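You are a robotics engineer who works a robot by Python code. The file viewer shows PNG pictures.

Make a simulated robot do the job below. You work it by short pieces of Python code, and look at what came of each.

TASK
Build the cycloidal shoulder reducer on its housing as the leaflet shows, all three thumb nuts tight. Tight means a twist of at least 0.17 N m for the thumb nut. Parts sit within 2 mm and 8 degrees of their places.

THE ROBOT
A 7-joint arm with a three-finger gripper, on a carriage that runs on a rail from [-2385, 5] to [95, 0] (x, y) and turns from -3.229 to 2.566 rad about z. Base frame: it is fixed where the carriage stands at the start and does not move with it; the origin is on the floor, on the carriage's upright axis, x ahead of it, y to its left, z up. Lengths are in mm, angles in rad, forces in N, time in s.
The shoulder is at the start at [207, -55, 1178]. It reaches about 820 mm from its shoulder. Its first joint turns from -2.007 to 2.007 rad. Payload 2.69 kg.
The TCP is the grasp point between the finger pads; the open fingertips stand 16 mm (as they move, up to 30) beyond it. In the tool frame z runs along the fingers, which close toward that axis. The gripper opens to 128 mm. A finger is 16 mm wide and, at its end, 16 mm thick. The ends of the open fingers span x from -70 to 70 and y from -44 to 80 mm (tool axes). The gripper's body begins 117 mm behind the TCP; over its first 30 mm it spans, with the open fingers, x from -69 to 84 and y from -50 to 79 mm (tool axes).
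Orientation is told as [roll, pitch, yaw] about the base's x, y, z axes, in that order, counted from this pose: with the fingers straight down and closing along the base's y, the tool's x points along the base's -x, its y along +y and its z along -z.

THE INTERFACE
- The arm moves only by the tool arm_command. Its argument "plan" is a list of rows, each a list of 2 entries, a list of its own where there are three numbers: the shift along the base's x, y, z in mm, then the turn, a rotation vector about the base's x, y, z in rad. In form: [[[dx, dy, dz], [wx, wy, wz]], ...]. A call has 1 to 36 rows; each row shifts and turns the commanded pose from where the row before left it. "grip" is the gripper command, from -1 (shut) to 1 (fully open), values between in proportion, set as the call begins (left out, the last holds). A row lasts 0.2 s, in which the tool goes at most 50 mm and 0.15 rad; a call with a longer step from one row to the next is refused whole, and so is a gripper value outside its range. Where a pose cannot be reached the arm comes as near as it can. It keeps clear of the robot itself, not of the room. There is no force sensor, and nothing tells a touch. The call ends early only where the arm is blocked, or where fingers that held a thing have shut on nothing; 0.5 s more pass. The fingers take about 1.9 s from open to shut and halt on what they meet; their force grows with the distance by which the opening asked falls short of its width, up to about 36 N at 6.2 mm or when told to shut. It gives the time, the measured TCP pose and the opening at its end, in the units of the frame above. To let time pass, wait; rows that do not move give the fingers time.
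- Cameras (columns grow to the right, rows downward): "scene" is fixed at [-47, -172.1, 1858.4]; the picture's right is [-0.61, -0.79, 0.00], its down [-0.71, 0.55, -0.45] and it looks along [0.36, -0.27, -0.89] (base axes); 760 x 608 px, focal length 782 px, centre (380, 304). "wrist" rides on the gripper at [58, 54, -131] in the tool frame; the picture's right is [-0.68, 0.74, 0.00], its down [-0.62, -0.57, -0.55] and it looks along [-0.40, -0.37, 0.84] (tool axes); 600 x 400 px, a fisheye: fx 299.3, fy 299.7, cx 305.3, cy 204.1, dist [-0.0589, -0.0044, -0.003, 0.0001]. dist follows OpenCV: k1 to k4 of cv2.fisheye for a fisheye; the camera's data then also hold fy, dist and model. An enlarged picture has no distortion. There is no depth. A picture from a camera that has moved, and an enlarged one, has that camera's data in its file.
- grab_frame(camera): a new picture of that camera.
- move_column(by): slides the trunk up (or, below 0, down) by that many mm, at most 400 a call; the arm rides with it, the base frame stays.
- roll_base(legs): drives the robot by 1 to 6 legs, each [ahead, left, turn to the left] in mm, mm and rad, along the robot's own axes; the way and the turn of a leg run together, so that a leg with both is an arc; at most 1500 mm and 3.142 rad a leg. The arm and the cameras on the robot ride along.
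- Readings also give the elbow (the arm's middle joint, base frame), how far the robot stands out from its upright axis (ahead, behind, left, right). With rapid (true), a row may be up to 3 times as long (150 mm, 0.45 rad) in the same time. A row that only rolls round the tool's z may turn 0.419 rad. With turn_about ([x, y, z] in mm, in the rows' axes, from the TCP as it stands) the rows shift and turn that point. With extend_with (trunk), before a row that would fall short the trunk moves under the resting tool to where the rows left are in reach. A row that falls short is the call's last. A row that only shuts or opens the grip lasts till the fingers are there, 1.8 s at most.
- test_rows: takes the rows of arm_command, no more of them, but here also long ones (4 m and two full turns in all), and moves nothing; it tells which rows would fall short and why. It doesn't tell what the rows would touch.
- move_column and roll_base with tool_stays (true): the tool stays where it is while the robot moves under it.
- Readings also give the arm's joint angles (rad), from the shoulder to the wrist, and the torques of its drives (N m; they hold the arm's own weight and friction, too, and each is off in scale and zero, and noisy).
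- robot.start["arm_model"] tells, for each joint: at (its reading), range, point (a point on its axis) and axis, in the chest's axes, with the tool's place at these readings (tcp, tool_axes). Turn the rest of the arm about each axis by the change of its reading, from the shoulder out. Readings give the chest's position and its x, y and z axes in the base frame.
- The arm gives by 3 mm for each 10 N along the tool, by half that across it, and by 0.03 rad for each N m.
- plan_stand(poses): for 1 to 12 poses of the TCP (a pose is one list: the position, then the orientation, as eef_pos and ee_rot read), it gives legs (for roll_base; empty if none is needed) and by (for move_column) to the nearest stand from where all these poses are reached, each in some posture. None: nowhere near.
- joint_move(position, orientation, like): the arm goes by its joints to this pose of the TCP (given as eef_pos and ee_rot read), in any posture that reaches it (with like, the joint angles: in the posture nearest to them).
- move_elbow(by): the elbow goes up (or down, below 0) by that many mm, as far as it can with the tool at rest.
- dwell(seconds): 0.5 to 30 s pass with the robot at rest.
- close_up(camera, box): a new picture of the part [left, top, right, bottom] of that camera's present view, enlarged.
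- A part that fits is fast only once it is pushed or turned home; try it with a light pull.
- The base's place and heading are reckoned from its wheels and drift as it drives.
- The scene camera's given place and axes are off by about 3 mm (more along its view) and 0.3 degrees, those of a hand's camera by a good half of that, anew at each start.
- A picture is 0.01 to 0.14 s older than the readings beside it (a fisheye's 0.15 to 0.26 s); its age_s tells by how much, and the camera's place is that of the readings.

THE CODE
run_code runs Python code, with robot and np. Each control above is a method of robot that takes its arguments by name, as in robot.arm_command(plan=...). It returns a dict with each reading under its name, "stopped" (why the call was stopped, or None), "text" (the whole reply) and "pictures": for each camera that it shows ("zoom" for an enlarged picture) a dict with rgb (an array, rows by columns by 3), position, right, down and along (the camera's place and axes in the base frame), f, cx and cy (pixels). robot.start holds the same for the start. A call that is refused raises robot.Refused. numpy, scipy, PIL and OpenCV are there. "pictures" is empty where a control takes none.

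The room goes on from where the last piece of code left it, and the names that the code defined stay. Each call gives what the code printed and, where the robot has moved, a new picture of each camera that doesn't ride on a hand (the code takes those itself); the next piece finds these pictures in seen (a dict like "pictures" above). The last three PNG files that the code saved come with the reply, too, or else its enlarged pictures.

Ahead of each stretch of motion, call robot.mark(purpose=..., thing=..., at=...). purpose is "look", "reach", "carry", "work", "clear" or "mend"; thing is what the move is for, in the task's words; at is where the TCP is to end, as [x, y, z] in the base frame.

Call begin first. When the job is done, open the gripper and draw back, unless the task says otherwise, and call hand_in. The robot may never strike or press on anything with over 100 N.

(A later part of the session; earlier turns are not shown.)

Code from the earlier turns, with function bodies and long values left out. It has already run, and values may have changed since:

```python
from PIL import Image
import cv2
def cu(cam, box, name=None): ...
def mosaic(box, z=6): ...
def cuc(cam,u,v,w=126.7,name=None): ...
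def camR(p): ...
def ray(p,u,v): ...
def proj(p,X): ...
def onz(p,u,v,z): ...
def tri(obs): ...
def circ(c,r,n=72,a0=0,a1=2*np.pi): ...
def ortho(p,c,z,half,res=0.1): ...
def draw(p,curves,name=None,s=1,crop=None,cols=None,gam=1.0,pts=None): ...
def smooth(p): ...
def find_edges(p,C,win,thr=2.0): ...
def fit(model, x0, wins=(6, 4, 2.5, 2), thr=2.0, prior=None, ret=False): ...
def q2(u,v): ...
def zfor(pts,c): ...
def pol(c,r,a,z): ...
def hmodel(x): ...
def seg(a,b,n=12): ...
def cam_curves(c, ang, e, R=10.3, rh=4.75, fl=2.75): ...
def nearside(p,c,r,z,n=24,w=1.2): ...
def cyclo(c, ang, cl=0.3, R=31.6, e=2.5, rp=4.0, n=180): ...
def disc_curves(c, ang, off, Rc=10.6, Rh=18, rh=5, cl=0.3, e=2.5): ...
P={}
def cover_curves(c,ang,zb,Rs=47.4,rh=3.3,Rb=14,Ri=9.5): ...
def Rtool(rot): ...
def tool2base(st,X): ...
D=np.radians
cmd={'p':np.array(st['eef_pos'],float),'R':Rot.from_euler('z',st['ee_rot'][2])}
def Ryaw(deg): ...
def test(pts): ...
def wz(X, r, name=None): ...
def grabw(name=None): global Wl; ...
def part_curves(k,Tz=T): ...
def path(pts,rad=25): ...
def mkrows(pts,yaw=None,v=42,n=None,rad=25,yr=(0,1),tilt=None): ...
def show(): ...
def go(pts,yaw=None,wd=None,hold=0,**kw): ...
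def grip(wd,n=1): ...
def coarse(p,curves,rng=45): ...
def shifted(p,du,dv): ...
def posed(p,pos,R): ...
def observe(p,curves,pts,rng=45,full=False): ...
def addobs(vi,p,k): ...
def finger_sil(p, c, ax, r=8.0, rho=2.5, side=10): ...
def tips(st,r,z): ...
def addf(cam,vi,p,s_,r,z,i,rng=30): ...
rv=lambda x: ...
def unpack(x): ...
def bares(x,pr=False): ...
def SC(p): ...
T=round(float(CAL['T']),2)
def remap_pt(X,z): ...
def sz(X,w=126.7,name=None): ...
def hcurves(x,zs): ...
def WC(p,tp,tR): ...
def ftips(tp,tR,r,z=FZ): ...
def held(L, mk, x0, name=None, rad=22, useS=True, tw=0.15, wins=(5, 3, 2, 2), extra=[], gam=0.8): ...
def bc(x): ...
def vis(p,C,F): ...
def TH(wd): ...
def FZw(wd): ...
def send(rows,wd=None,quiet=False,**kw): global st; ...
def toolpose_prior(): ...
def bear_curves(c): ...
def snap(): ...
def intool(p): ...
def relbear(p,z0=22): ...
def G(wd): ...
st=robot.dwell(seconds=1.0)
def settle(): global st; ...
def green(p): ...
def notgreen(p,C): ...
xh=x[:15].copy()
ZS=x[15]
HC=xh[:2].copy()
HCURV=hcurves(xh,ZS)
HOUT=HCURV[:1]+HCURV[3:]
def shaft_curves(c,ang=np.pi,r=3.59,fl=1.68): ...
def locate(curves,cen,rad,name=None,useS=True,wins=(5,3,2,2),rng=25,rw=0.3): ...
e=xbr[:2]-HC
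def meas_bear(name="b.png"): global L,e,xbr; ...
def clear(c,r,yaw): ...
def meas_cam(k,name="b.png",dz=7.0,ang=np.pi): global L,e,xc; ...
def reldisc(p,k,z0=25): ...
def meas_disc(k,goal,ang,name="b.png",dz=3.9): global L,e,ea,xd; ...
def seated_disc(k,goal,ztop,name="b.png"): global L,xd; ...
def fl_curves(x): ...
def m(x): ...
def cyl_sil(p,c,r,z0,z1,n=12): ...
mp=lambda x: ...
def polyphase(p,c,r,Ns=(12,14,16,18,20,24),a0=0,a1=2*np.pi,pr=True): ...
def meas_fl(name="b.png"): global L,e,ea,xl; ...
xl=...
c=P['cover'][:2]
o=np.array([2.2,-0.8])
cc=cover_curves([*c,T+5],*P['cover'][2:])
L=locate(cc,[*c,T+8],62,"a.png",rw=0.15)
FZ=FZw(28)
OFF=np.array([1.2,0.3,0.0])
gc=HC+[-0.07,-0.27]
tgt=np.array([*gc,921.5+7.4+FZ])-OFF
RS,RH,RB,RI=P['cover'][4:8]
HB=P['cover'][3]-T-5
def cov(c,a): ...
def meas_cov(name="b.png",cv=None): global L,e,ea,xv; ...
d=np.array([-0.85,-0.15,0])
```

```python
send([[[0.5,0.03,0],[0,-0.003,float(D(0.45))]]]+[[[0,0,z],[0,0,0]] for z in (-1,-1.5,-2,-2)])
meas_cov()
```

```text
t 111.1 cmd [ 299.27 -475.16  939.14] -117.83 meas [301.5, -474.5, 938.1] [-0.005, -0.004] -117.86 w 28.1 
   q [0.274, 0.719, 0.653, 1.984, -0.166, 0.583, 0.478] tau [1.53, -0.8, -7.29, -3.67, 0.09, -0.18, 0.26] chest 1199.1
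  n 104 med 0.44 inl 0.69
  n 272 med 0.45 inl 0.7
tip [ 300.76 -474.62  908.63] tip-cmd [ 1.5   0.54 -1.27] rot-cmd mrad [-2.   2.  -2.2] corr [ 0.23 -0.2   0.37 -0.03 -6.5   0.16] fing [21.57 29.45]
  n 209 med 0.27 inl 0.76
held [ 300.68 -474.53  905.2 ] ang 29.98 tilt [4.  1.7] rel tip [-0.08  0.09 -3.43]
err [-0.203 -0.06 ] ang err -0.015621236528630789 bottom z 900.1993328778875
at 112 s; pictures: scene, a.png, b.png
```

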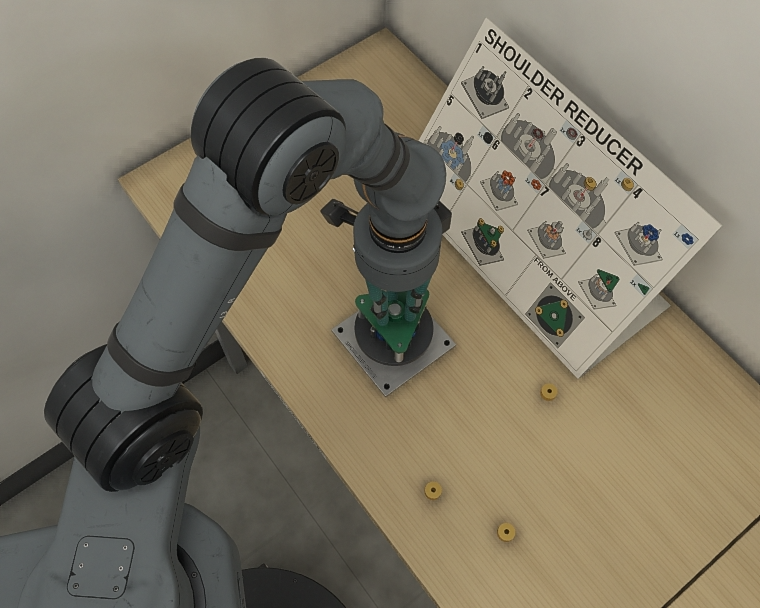

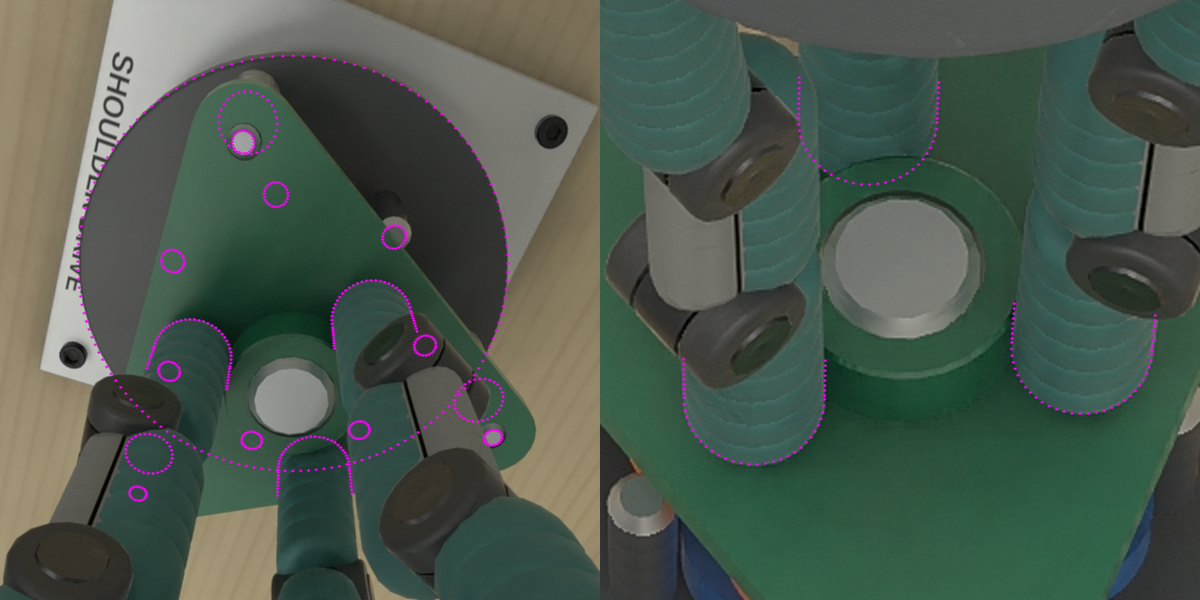

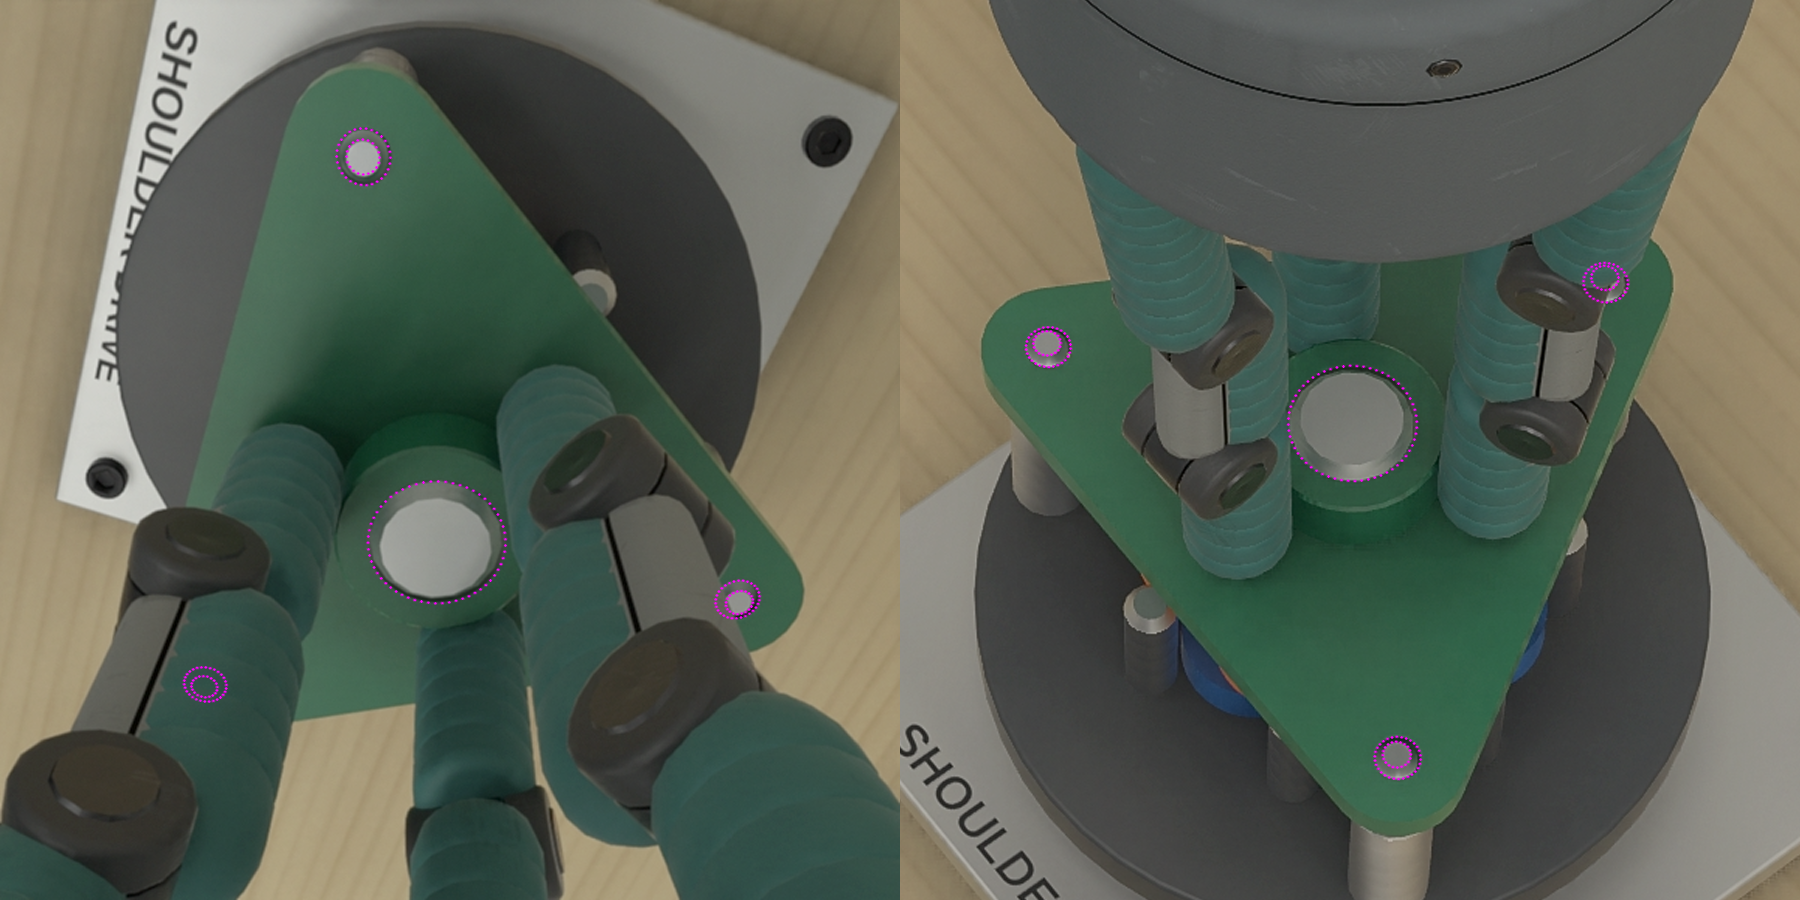

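```python
go([cmd['p']+[0.1,0,-12]],v=4)
robot.mark(purpose="clear",thing="green cover",at=[float(HC[0]),float(HC[1]),960.0])
grip(36,2);FZ=FZw(36)
meas_cov()
STUD=[pol(HC,47.95,D(30+120*k),ZS) for k in range(3)]
ims=[]
for k in range(3):
    ims.append(wz(STUD[k]-[0,0,6],11)['rgb'])
uv=proj(L['ps'],STUD[0]-[0,0,6])[0];uv1=proj(L['ps'],STUD[1]-[0,0,6])[0]
ims[1]=cv2.resize(cv2.getRectSubPix(L['ps']['rgb'],(75,75),tuple(uv)),(600,600),interpolation=cv2.INTER_CUBIC)
Image.fromarray(np.hstack(ims)).save("c.png")
print(st['text'])
```

```text
t 113.0 cmd [ 299.37 -475.16  927.14] -117.83 meas [300.7, -473.4, 928.2] [-0.004, -0.005] -117.97 w 28.1 
   q [0.269, 0.726, 0.682, 1.988, -0.152, 0.545, 0.482] tau [1.38, -1.18, -6.93, -3.3, 0.09, 0.08, 0.35] chest 1199.2
t 113.9 cmd [ 299.37 -475.16  927.14] -117.83 meas [300.7, -473.4, 928.0] [-0.006, -0.005] -117.97 w 35.8 
   q [0.271, 0.726, 0.682, 1.988, -0.152, 0.545, 0.482] tau [0.5, -0.66, -7.79, -3.31, -0.06, -0.12, 0.38] chest 1199.1
  n 108 med 0.48 inl 0.68
  n 270 med 0.24 inl 0.79
tip [ 300.91 -473.98  897.05] tip-cmd [ 1.55  1.17 -0.51] rot-cmd mrad [-4.   3.2  0.1] corr [ 1.21 -0.09 -0.76 -2.86 -3.95  2.49] fing [25.67 29.81]
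  n 148 med 0.4 inl 0.66
held [ 301.02 -474.17  894.05] ang 29.91 tilt [-18.8  -3.2] rel tip [ 0.11 -0.18 -2.99]
err [0.139 0.302] ang err -0.09069291773291255 bottom z 889.0538985539846
time_s: 114.4
eef_pos: [300.7, -473.4, 928.1]
ee_rot: [-0.004, -0.005, -2.059]
grip_width: 35.8
joint angles: [0.271, 0.726, 0.682, 1.988, -0.152, 0.545, 0.483]
joint torques: [1.33, -0.72, -7.32, -3.34, 0.0, -0.09, 0.34]
elbow: [283.0, -337.4, 1397.4]
trunk travel left (down, up): [-815.0, 175.0]
robot x, y, heading: [89.1, -2.7, -0.452]
stands out: [480.0, 2467.0, 228.0, 1281.0]
chest position: [89.0, -0.2, 1199.1]
chest axes: [[0.8988, -0.4384, 0.0], [0.4384, 0.8988, 0.0], [0.0, 0.0, 1.0]]
at 114 s; pictures: scene, a.png, b.png, c.png
```

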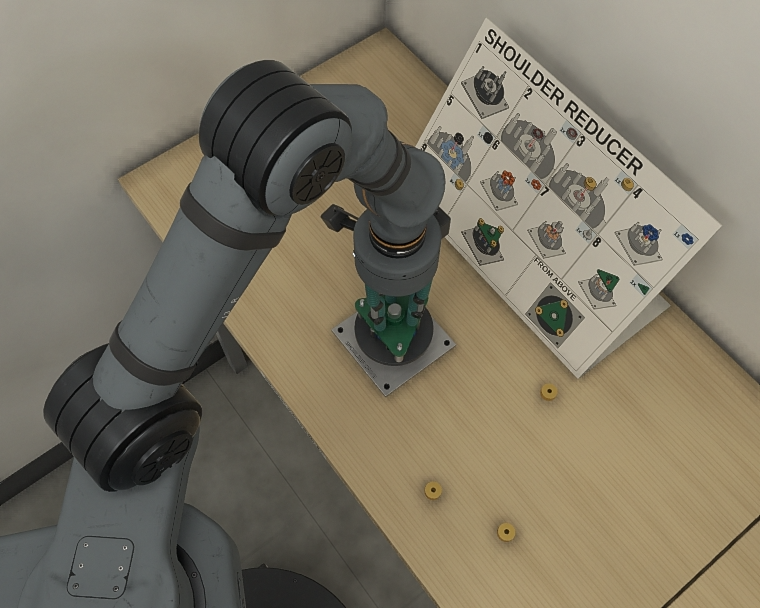

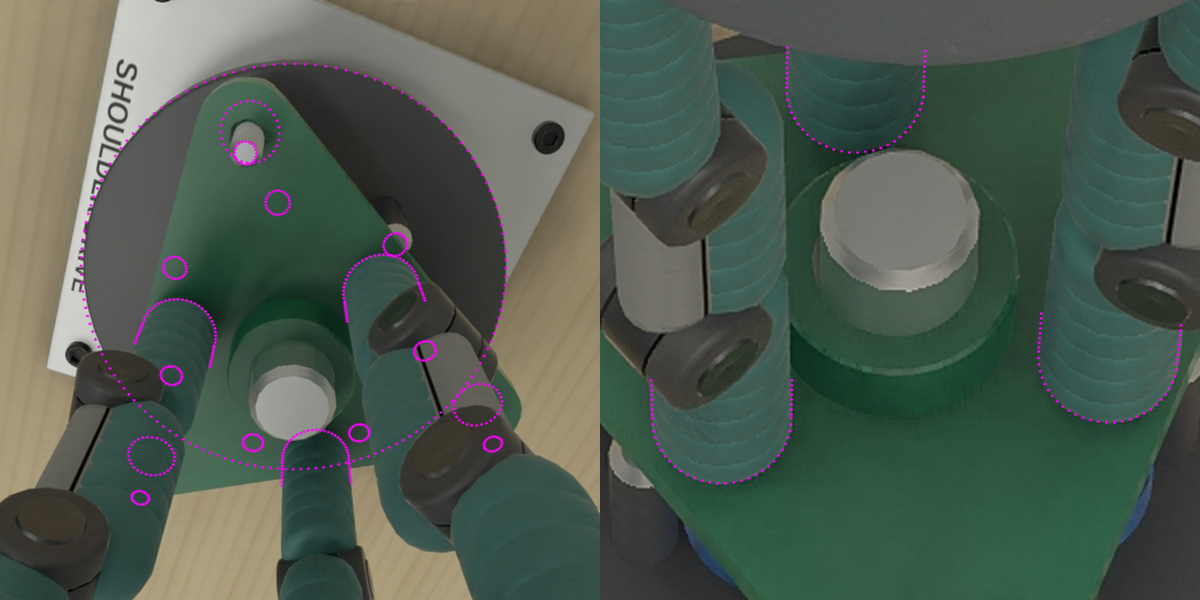

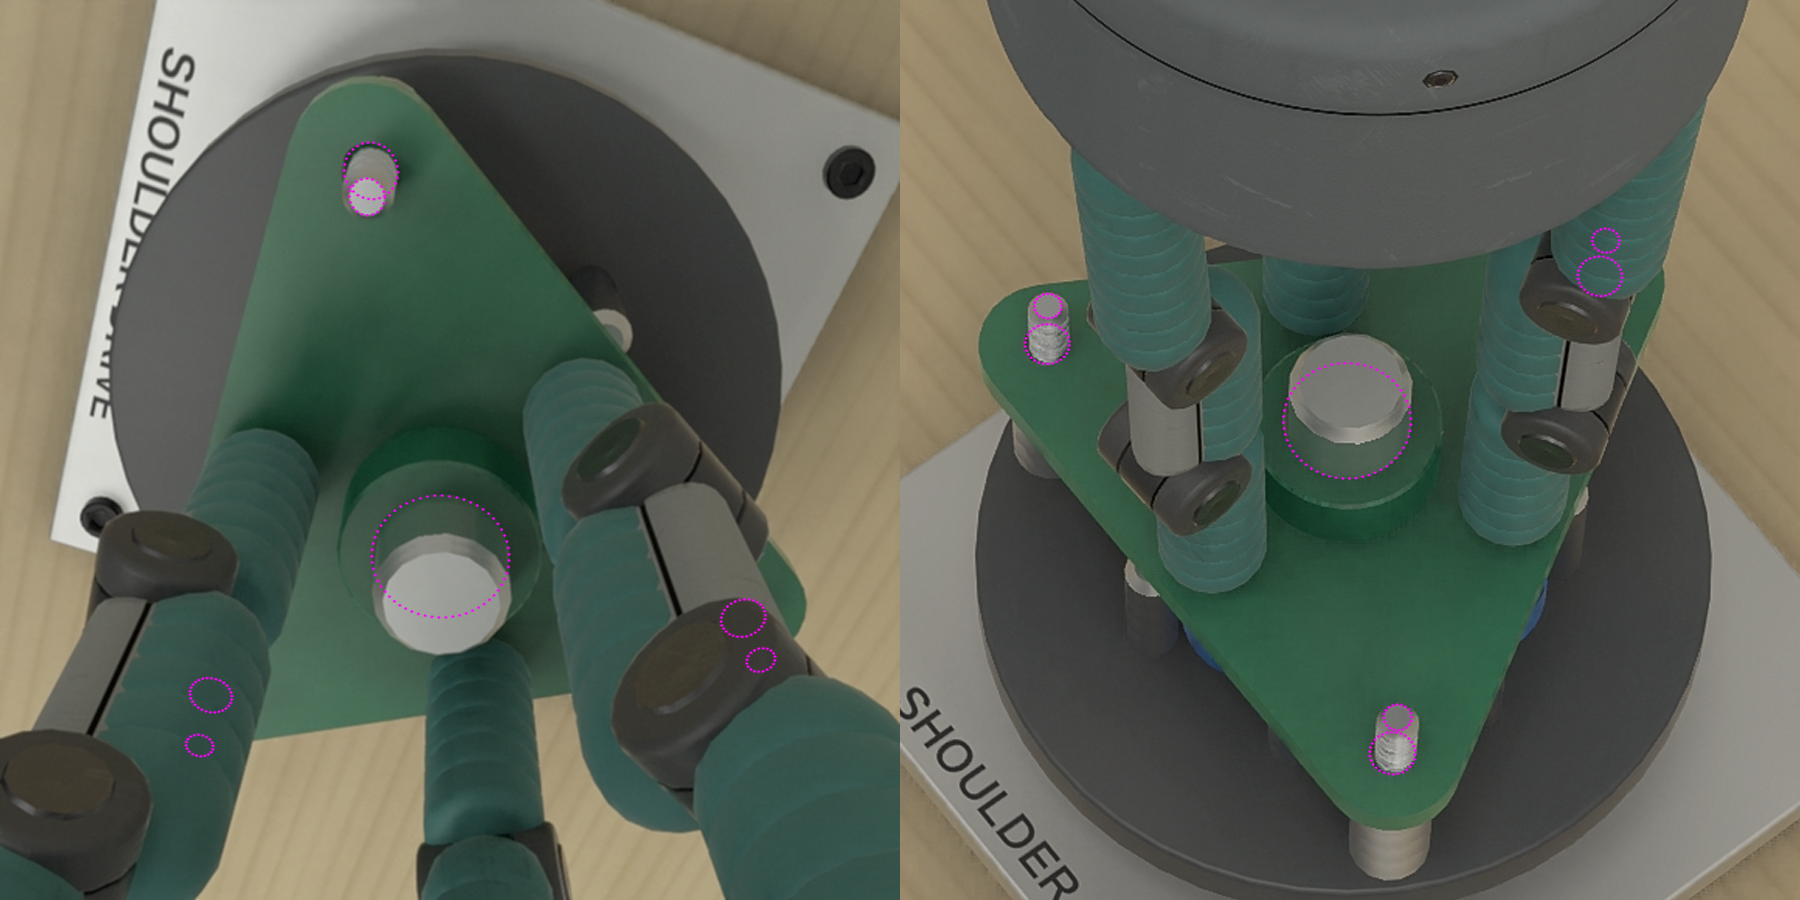

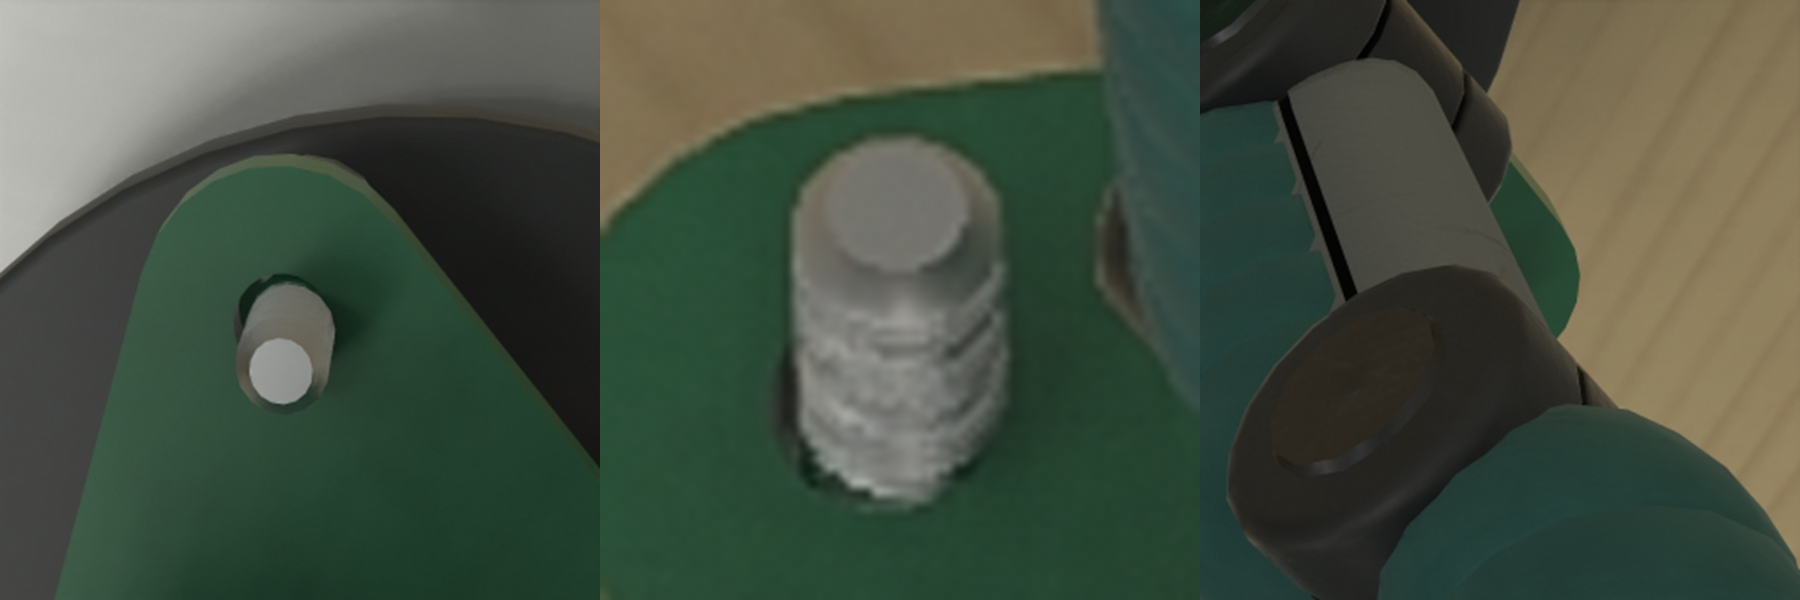

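```python
def nut_curves(c,a=0): return [circ(c,3.32,30),circ(c,10.99,60)]
for k in ('n1','n2','n3'):
    p=sz([*P[k][:2],T+14])
    P[k]=fit(lambda x:[(p,circ([x[0],x[1],T+14],x[2],30)),(p,circ([x[0],x[1],T+14],x[3],50))],[*P[k][:2],3.32,11],wins=(3,2));print(k,P[k])
p=sz([*HC,895])
def goto_nut(k,yaw,o,via=None):
    global L,FZ,c
    c=P[k][:2];FZ=FZw(34)
    robot.mark(purpose="reach",thing="thumb nut",at=[float(c[0]),float(c[1]),854.0])
    o=np.array(o);mid=0.55*cmd['p'][:2]+0.45*c
    go([[*cmd['p'][:2],962],[*mid,962],[*(c-o),915],[*(c-o),866]],yaw=yaw,wd=34 if st['grip_width']>33 else None,rad=25,v=38,yr=(0.07,0.95));settle()
    L=locate(nut_curves([*c,T+14]),[*c,T+12],40,"a.png",rw=0.15,useS=via is None)
    print(L['tip'][:2]-c)
test([([*cmd['p'][:2],962],-118),([*P['n1'][:2],920],-40),([*P['n1'][:2],852],-40),([*P['n1'][:2],940],-20),([*STUD[0][:2],960],60)])
goto_nut('n1',-40,[2.0,0.5])
```

```text
n 80 med 0.05 inl 1.0
n1 [  92.971 -378.039    3.336   11.019]
  n 80 med 0.04 inl 1.0
n2 [  -5.9   -418.756    3.327   11.021]
  n 80 med 0.07 inl 0.95
n3 [ 100.901 -593.844    3.324   11.024]
every row is in reach
t 117.5 cmd [  90.97 -378.54  866.  ] -40.0 meas [93.1, -375.9, 867.3] [-0.001, -0.004] -40.05 w 35.8 
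   q [0.447, 1.251, 0.773, 2.325, 0.101, 0.051, -1.58] tau [1.9, -0.88, -6.91, -0.25, -0.11, -0.08, 0.38] chest 1196.6
  n 129 med 0.42 inl 0.71
  n 151 med 0.19 inl 0.91
tip [  93.33 -377.74  836.49] tip-cmd [2.36 0.79 0.01] rot-cmd mrad [-4.2 -3.3 -0.3] corr [ 0.81 -0.77 -1.12  0.   -0.   -0.  ] fing [25.67 29.51]
[0.359 0.295]
at 118 s; pictures: scene, a.png
```

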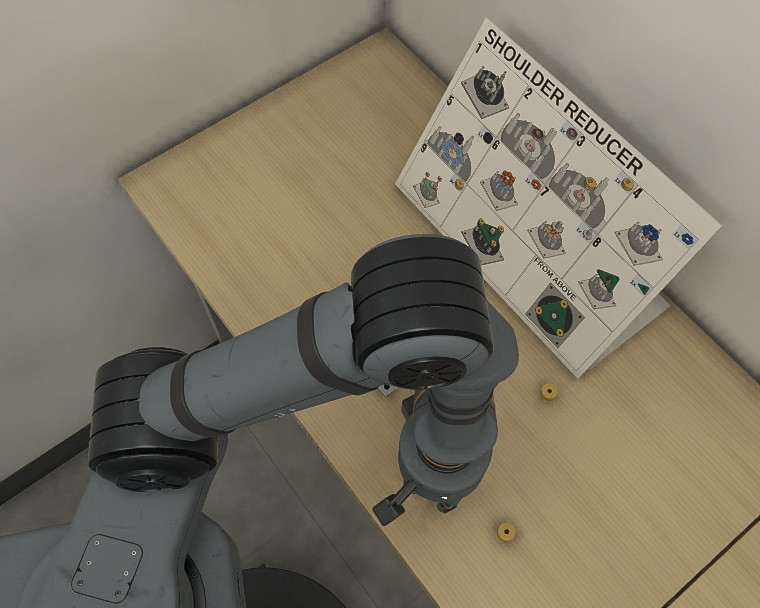

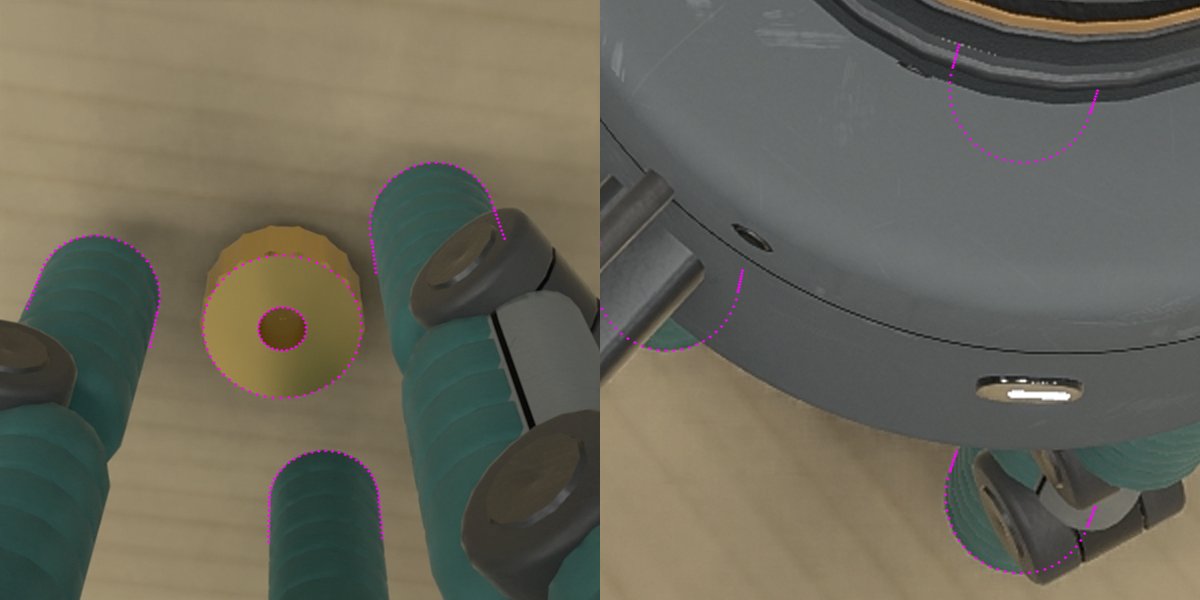

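```python
def pick_nut(si,yaw):
    global FZ,S
    d=c-L['tip'][:2]
    go([cmd['p']+[d[0],d[1],T+4.4-L['tip'][2]]],v=6)
    grip(19,2);FZ=28.75
    assert 20.5<st['grip_width']<24
    S=STUD[si]
    robot.mark(purpose="carry",thing="thumb nut",at=[float(S[0]),float(S[1]),935.0])
    OFF=np.array([1.3,0.4,-0.2]);tgt=np.array([*S[:2],ZS+3+5+FZ])-OFF
    mid=0.5*(cmd['p'][:2]+S[:2])
    go([[*cmd['p'][:2],895],[*mid,964],[*tgt[:2],964],tgt],yaw=yaw,rad=25,v=32,yr=(0.05,0.92))
NCV=[HCURV[0]]
def plate_curves(c,ang,R=9.5):
    out=[]
    for k in range(3):
        a=ang+k*2*np.pi/3;h=pol(c,47.95,a,c[2]);h2=pol(c,47.95,a+2*np.pi/3,c[2])
        out+=[circ(h,R,20,a-np.pi/3,a+np.pi/3),seg(pol(h,R,a+np.pi/3,c[2]),pol(h2,R,a+np.pi/3,c[2]),40)]
    return out
pick_nut(0,75)
settle();print(st['text']);grabw("c.png")
tp,tR=toolpose_prior();pw=WC(wz([*S[:2],900],60),tp,tR);ps=sz([*S[:2],905])
Image.fromarray(np.hstack([draw(pw,plate_curves([*HC,893.7],D(30))+HCURV[11::2]+[HCURV[0]]),draw(ps,plate_curves([*HC,893.7],D(30)))[:600]])).save("a.png")
```

```text
t 119.0 cmd [  90.61 -378.83  853.27] -40.0 meas [91.4, -378.1, 852.9] [0.0, -0.006] -39.99 w 35.8 
   q [0.403, 1.299, 0.833, 2.276, 0.131, 0.038, -1.607] tau [1.09, -0.56, -7.17, -0.05, -0.01, -0.09, 0.4] chest 1196.6
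t 120.2 cmd [  90.61 -378.83  853.27] -40.0 meas [91.5, -378.1, 852.9] [0.0, -0.006] -39.99 w 22.0 
   q [0.403, 1.299, 0.833, 2.276, 0.131, 0.038, -1.607] tau [0.19, -0.11, -6.93, -0.93, 0.06, 0.15, 0.28] chest 1196.6
t 124.5 cmd [ 341.11 -450.89  943.2 ] 75.0 meas [342.4, -449.7, 944.4] [-0.001, -0.002] 74.89 w 22.0 
   q [0.258, 0.611, 0.621, 2.056, -0.136, 0.539, -2.766] tau [1.6, -0.66, -7.6, -3.84, -0.17, 0.07, 0.27] chest 1203.6
time_s: 125.0
eef_pos: [342.1, -450.1, 944.6]
ee_rot: [-0.001, -0.002, 1.307]
grip_width: 22.0
joint angles: [0.26, 0.611, 0.62, 2.056, -0.136, 0.541, -2.768]
joint torques: [1.37, -0.66, -7.46, -3.77, -0.1, -0.03, 0.35]
elbow: [308.1, -319.2, 1414.3]
trunk travel left (down, up): [-820.0, 170.0]
robot x, y, heading: [89.1, -2.7, -0.452]
stands out: [484.0, 2467.0, 227.0, 1281.0]
chest position: [88.9, 0.8, 1203.6]
chest axes: [[0.8988, -0.4384, -0.0001], [0.4384, 0.8988, 0.0], [0.0, -0.0001, 1.0]]
at 125 s; pictures: scene, c.png, a.png
```

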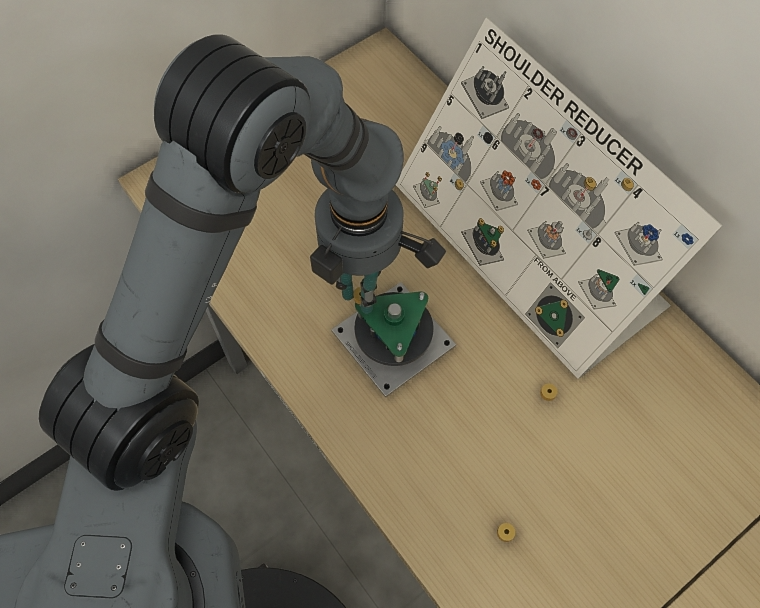

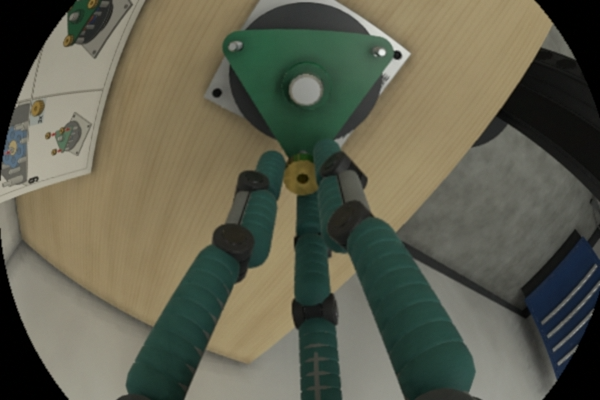

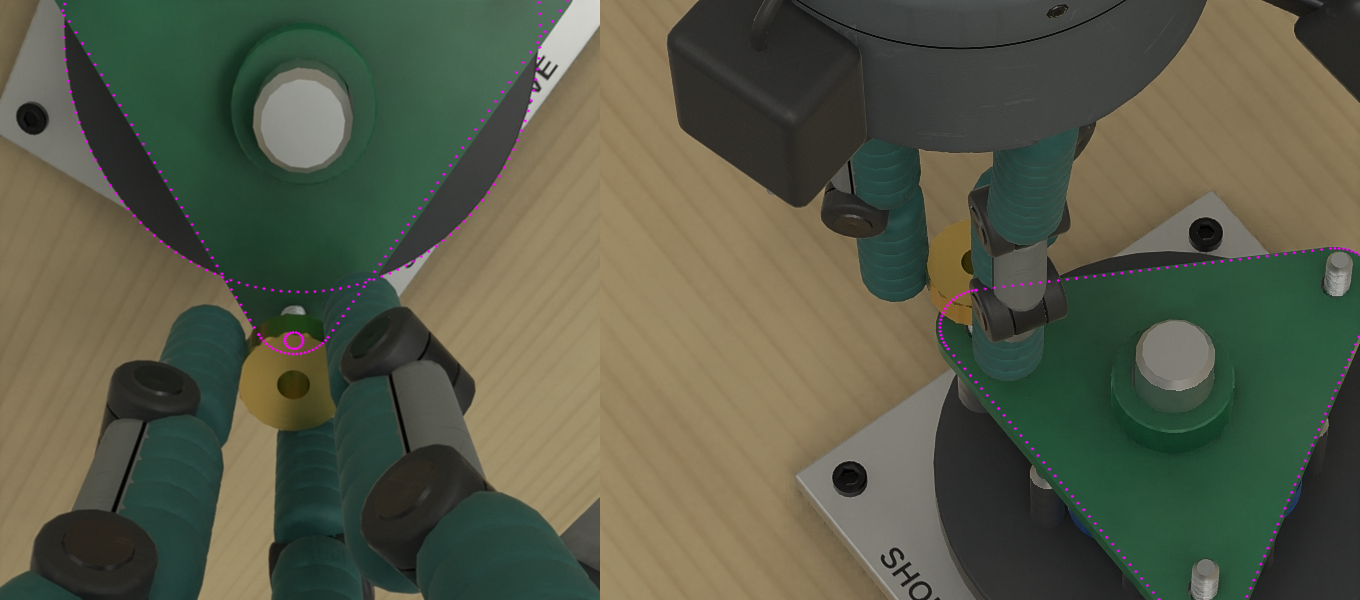

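```python
xs_=fit(lambda x:[(ps,circ([x[0],x[1],918.4],x[2],60))],[*HC,7.43],wins=(4,3,2));print(xs_[:2]-HC,xs_[2])
xp_=fit(lambda x:[(ps,C) for C in plate_curves([x[0],x[1],893.7],x[2],x[3])],[*HC,D(30),10],wins=(3,2,2));print(xp_[:2]-HC,np.degrees(xp_[2]),xp_[3])
RIM=[circ([*HC,xh[3]],xh[4],40,D(30+120*k+22),D(30+120*k+98)) for k in range(3)]
def refs(si): return RIM+[circ([*xs_[:2],918.4],7.43,80)]+[circ(STUD[k],2.0,24) for k in range(3) if k!=si and k not in DONE]+[C for k in DONE for C in nut_curves(DONE[k])]
DONE={}
def meas_nut(si,dz=9,name="b.png"):
    global L,xn,e
    settle();L=locate(refs(si),[*HC,890],66,"a.png",rw=0.6)
    xn=held(L,nut_curves,[*(L['tip']+[0,0,dz]),0],name,rad=22,extra=[circ(STUD[si],2,24)],wins=(9,6,4,3,2,2),tw=0.3)
    e=xn[:2]-STUD[si][:2];print('err',e,'tip err',L['tip'][:2]-STUD[si][:2],'bottom z',xn[2]-14)
meas_nut(0)
```

```text
n 54 med 0.25 inl 0.91
[0.186 0.11 ] 7.466258922034063
  n 118 med 0.12 inl 0.93
[-0.149  0.266] 29.951939997890555 10.245930067550269
  n 99 med 0.75 inl 0.47
  n 338 med 0.23 inl 0.77
tip [ 342.49 -449.91  916.01] tip-cmd [1.38 0.98 1.56] rot-cmd mrad [ 0.5 -1.   5.4] corr [-0.34  0.17  0.97  0.02 -0.03  8.42] fing [18.6  28.79]
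  n 90 med 0.18 inl 0.93
held [ 342.59 -449.83  926.57] ang -0.0 tilt [-7.3  1.2] rel tip [ 0.1   0.08 10.56]
err [0.179 0.66 ] tip err [0.083 0.579] bottom z 912.5741027623184
at 125 s; pictures: scene, a.png, b.png
```

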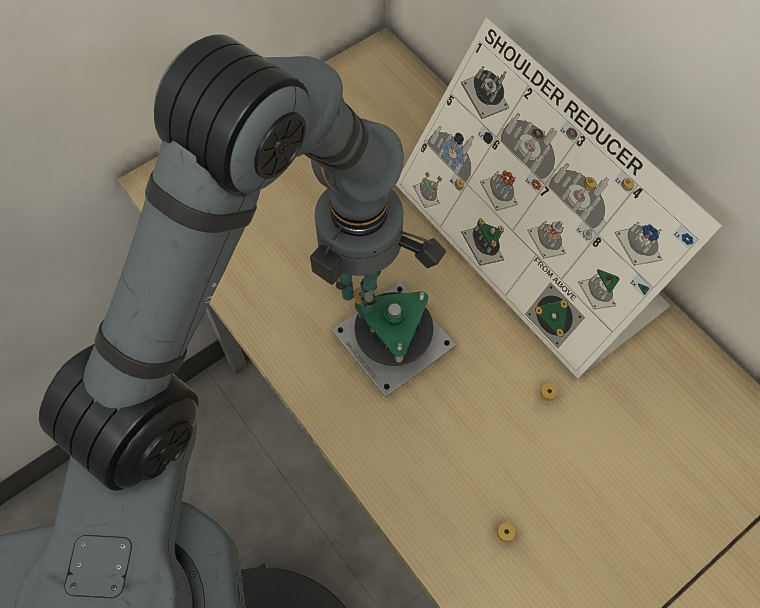

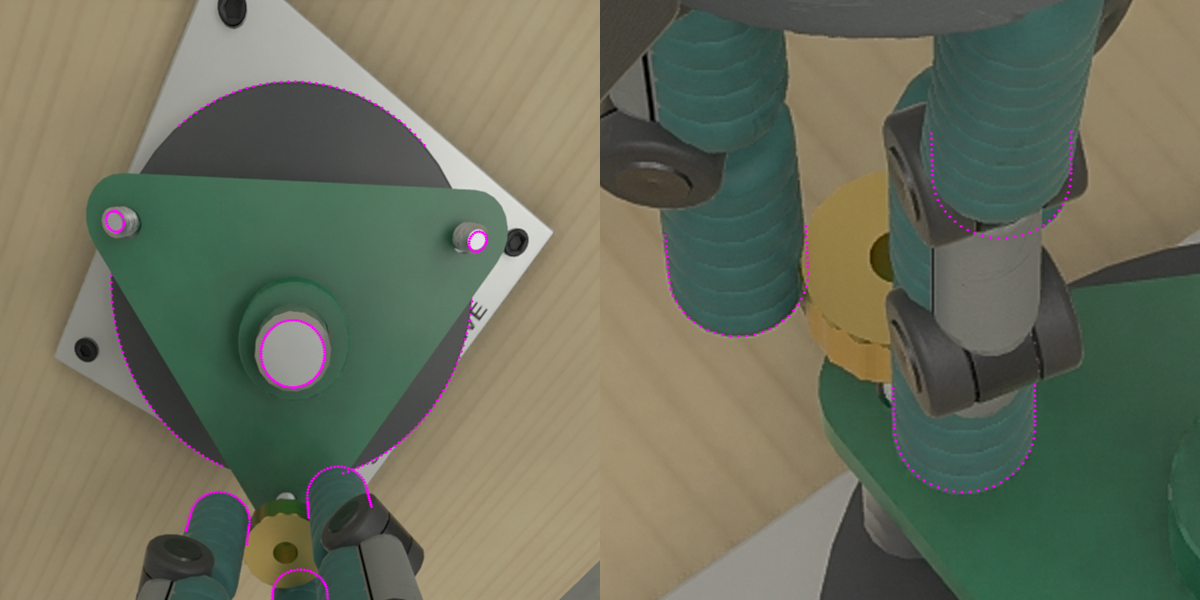

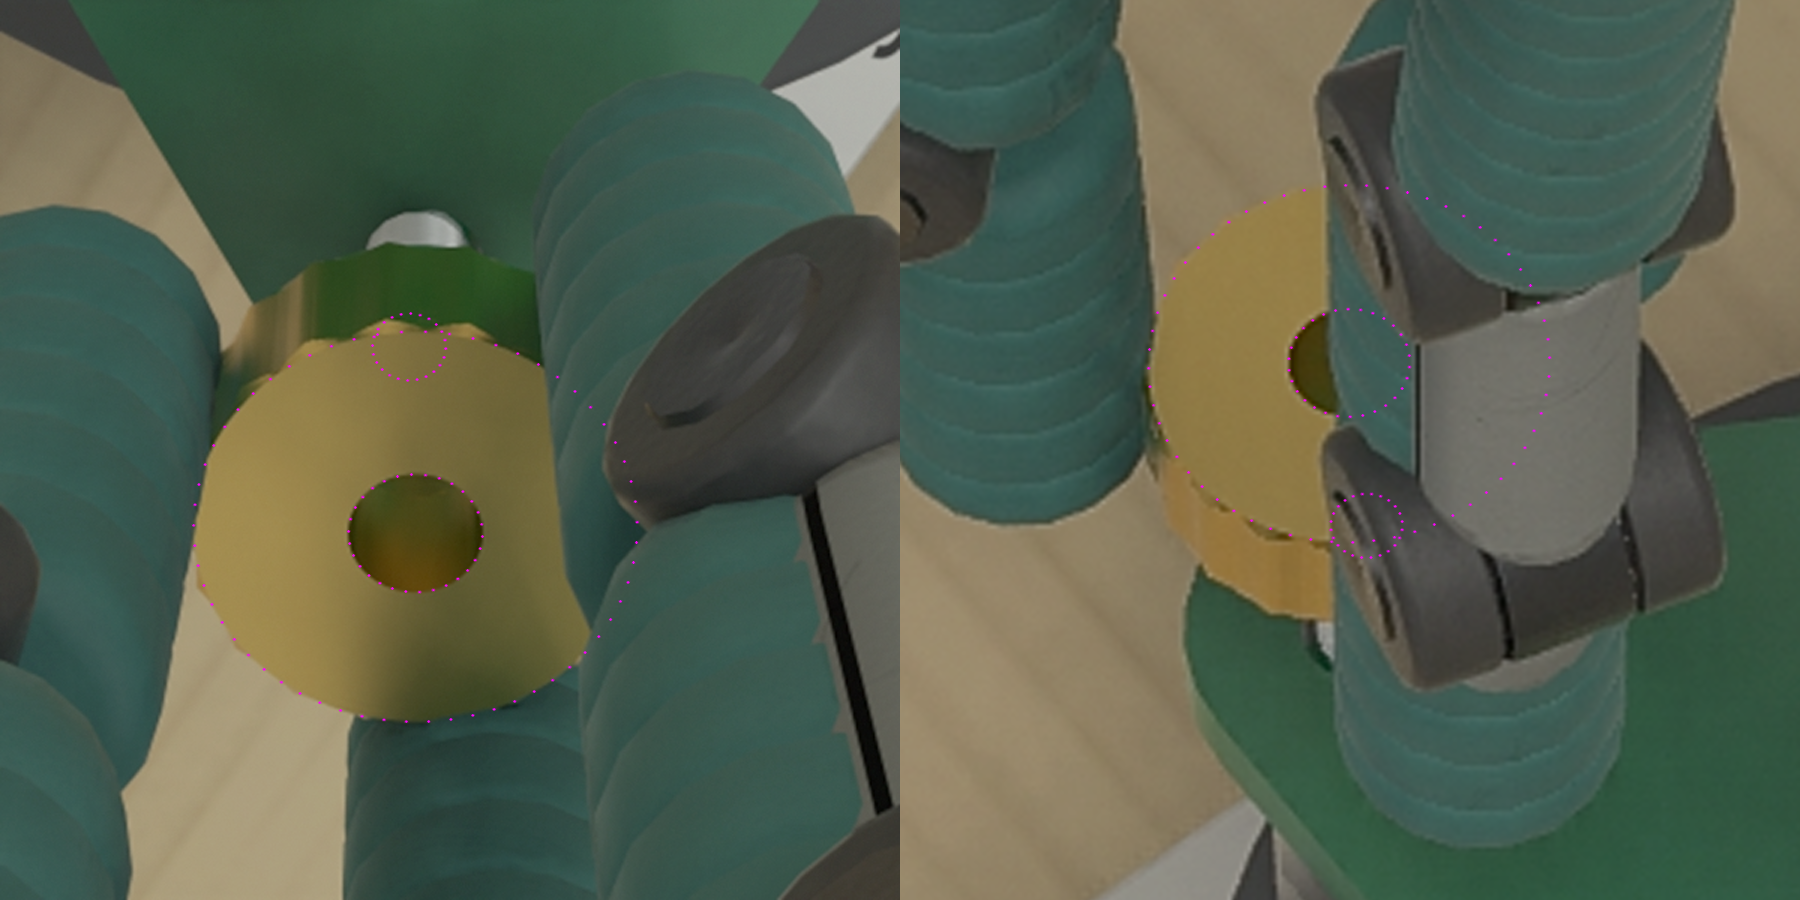

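```python
d=np.r_[-e*0.9,0]
go([cmd['p']+d+[0,0,-2],cmd['p']+d+[0,0,-8.5]],n=5,rad=1)
meas_nut(0,10.5)
```

```text
t 126.6 cmd [ 340.95 -451.49  934.7 ] 75.0 meas [341.7, -450.5, 935.4] [0.0, -0.002] 74.77 w 22.0 
   q [0.26, 0.611, 0.649, 2.051, -0.131, 0.515, -2.759] tau [0.71, -0.21, -7.44, -3.6, -0.01, -0.27, 0.27] chest 1203.6
  n 102 med 0.65 inl 0.55
  n 353 med 0.27 inl 0.75
tip [ 342.48 -450.91  906.84] tip-cmd [1.53 0.58 0.9 ] rot-cmd mrad [ 0.1 -0.5  3. ] corr [ 0.26 -0.37  1.15  0.1  -0.71  6.08] fing [18.62 28.85]
  n 89 med 0.15 inl 0.94
held [ 342.56 -450.82  917.43] ang -0.0 tilt [-6.4  5.6] rel tip [ 0.09  0.09 10.58]
err [ 0.151 -0.326] tip err [ 0.065 -0.415] bottom z 903.4269209096262
at 127 s; pictures: scene, a.png, b.png
```

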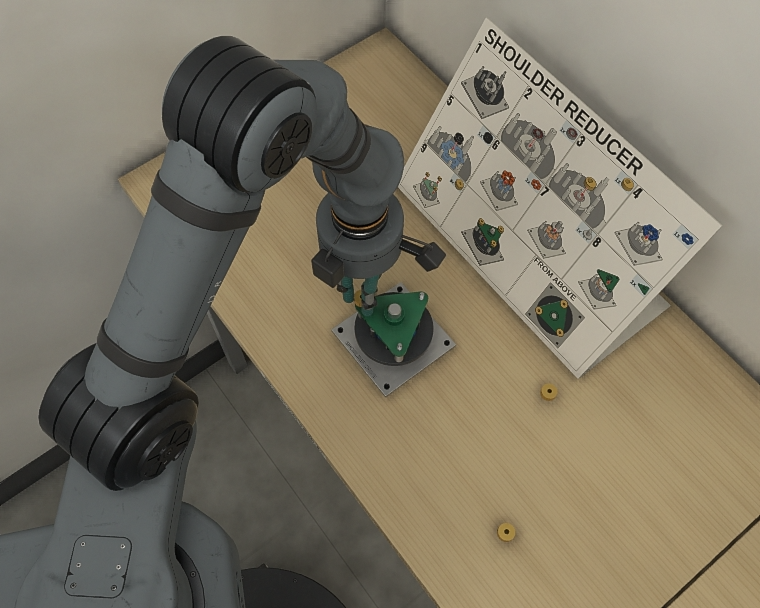

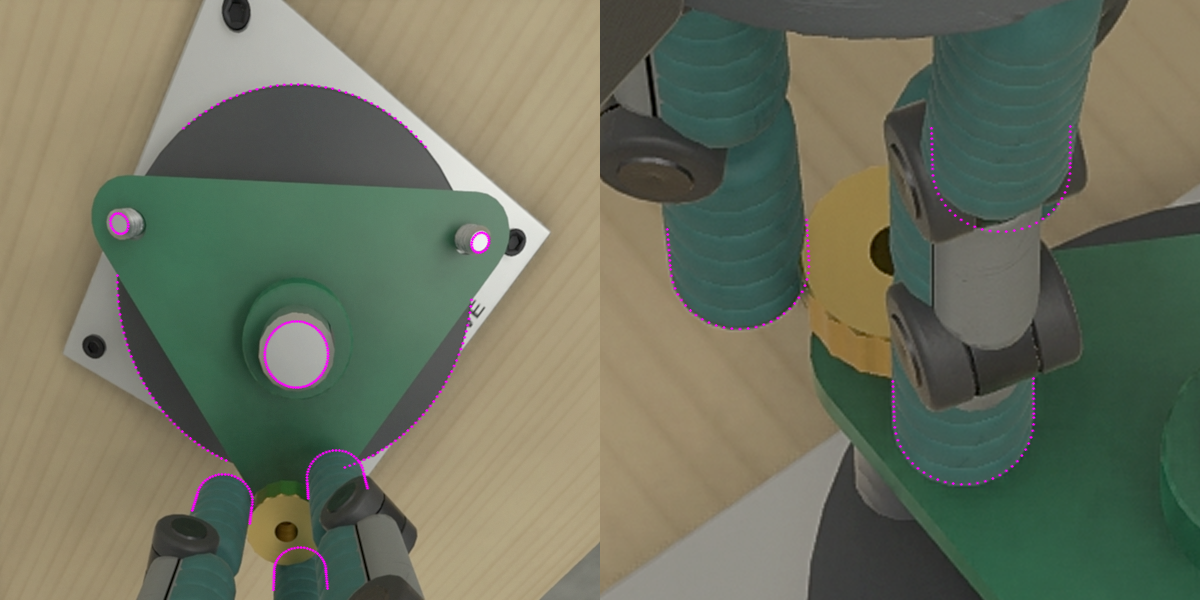

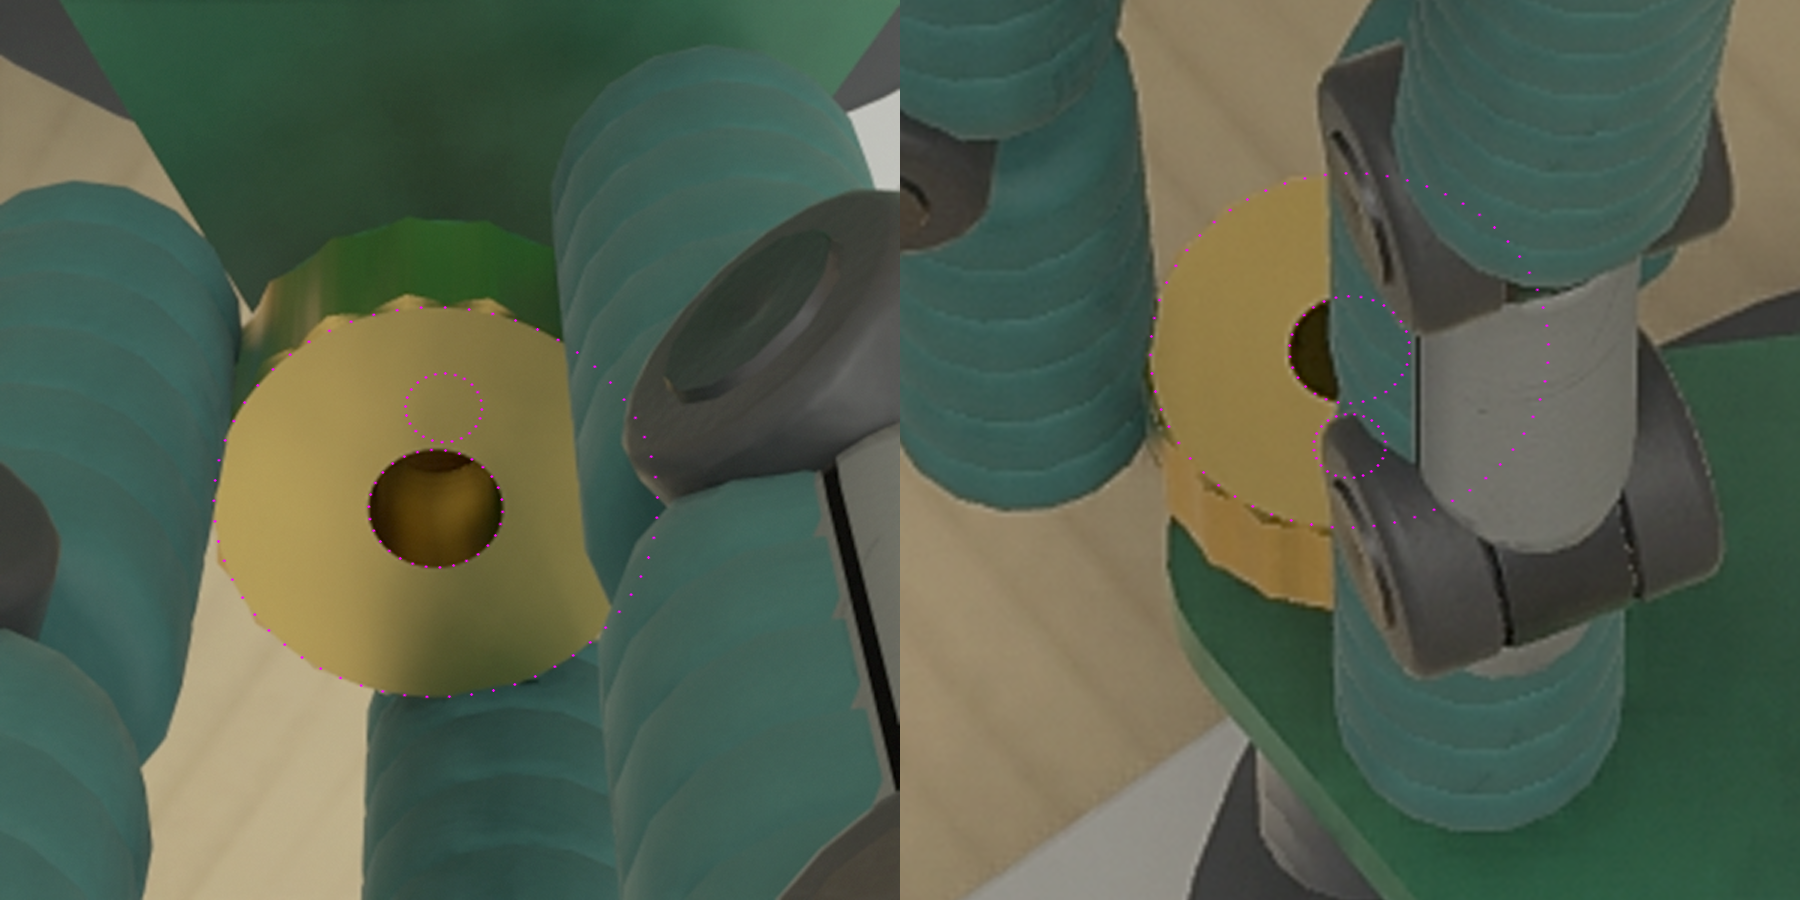

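```python
go([cmd['p']+[-0.1,0.25,-3.2]],n=2)
meas_nut(0,10.5)
```

```text
t 127.8 cmd [ 340.85 -451.24  931.5 ] 75.0 meas [341.8, -450.0, 932.1] [0.004, -0.007] 74.71 w 22.0 
   q [0.26, 0.611, 0.66, 2.047, -0.131, 0.511, -2.758] tau [1.82, -0.96, -7.27, -3.86, -0.09, -0.26, 0.28] chest 1203.6
  n 99 med 0.69 inl 0.51
  n 350 med 0.25 inl 0.75
tip [ 342.3  -450.7   903.91] tip-cmd [1.45 0.54 1.16] rot-cmd mrad [ 0.2 -0.8  3.8] corr [ 0.31 -0.33  0.66 -1.83 -0.42  7.63] fing [18.62 28.79]
  n 91 med 0.2 inl 0.9
held [ 342.34 -450.62  914.49] ang -0.0 tilt [-0.9  4. ] rel tip [ 0.05  0.08 10.58]
err [-0.068 -0.127] tip err [-0.114 -0.205] bottom z 900.4922819118505
at 128 s; pictures: scene, a.png, b.png
```

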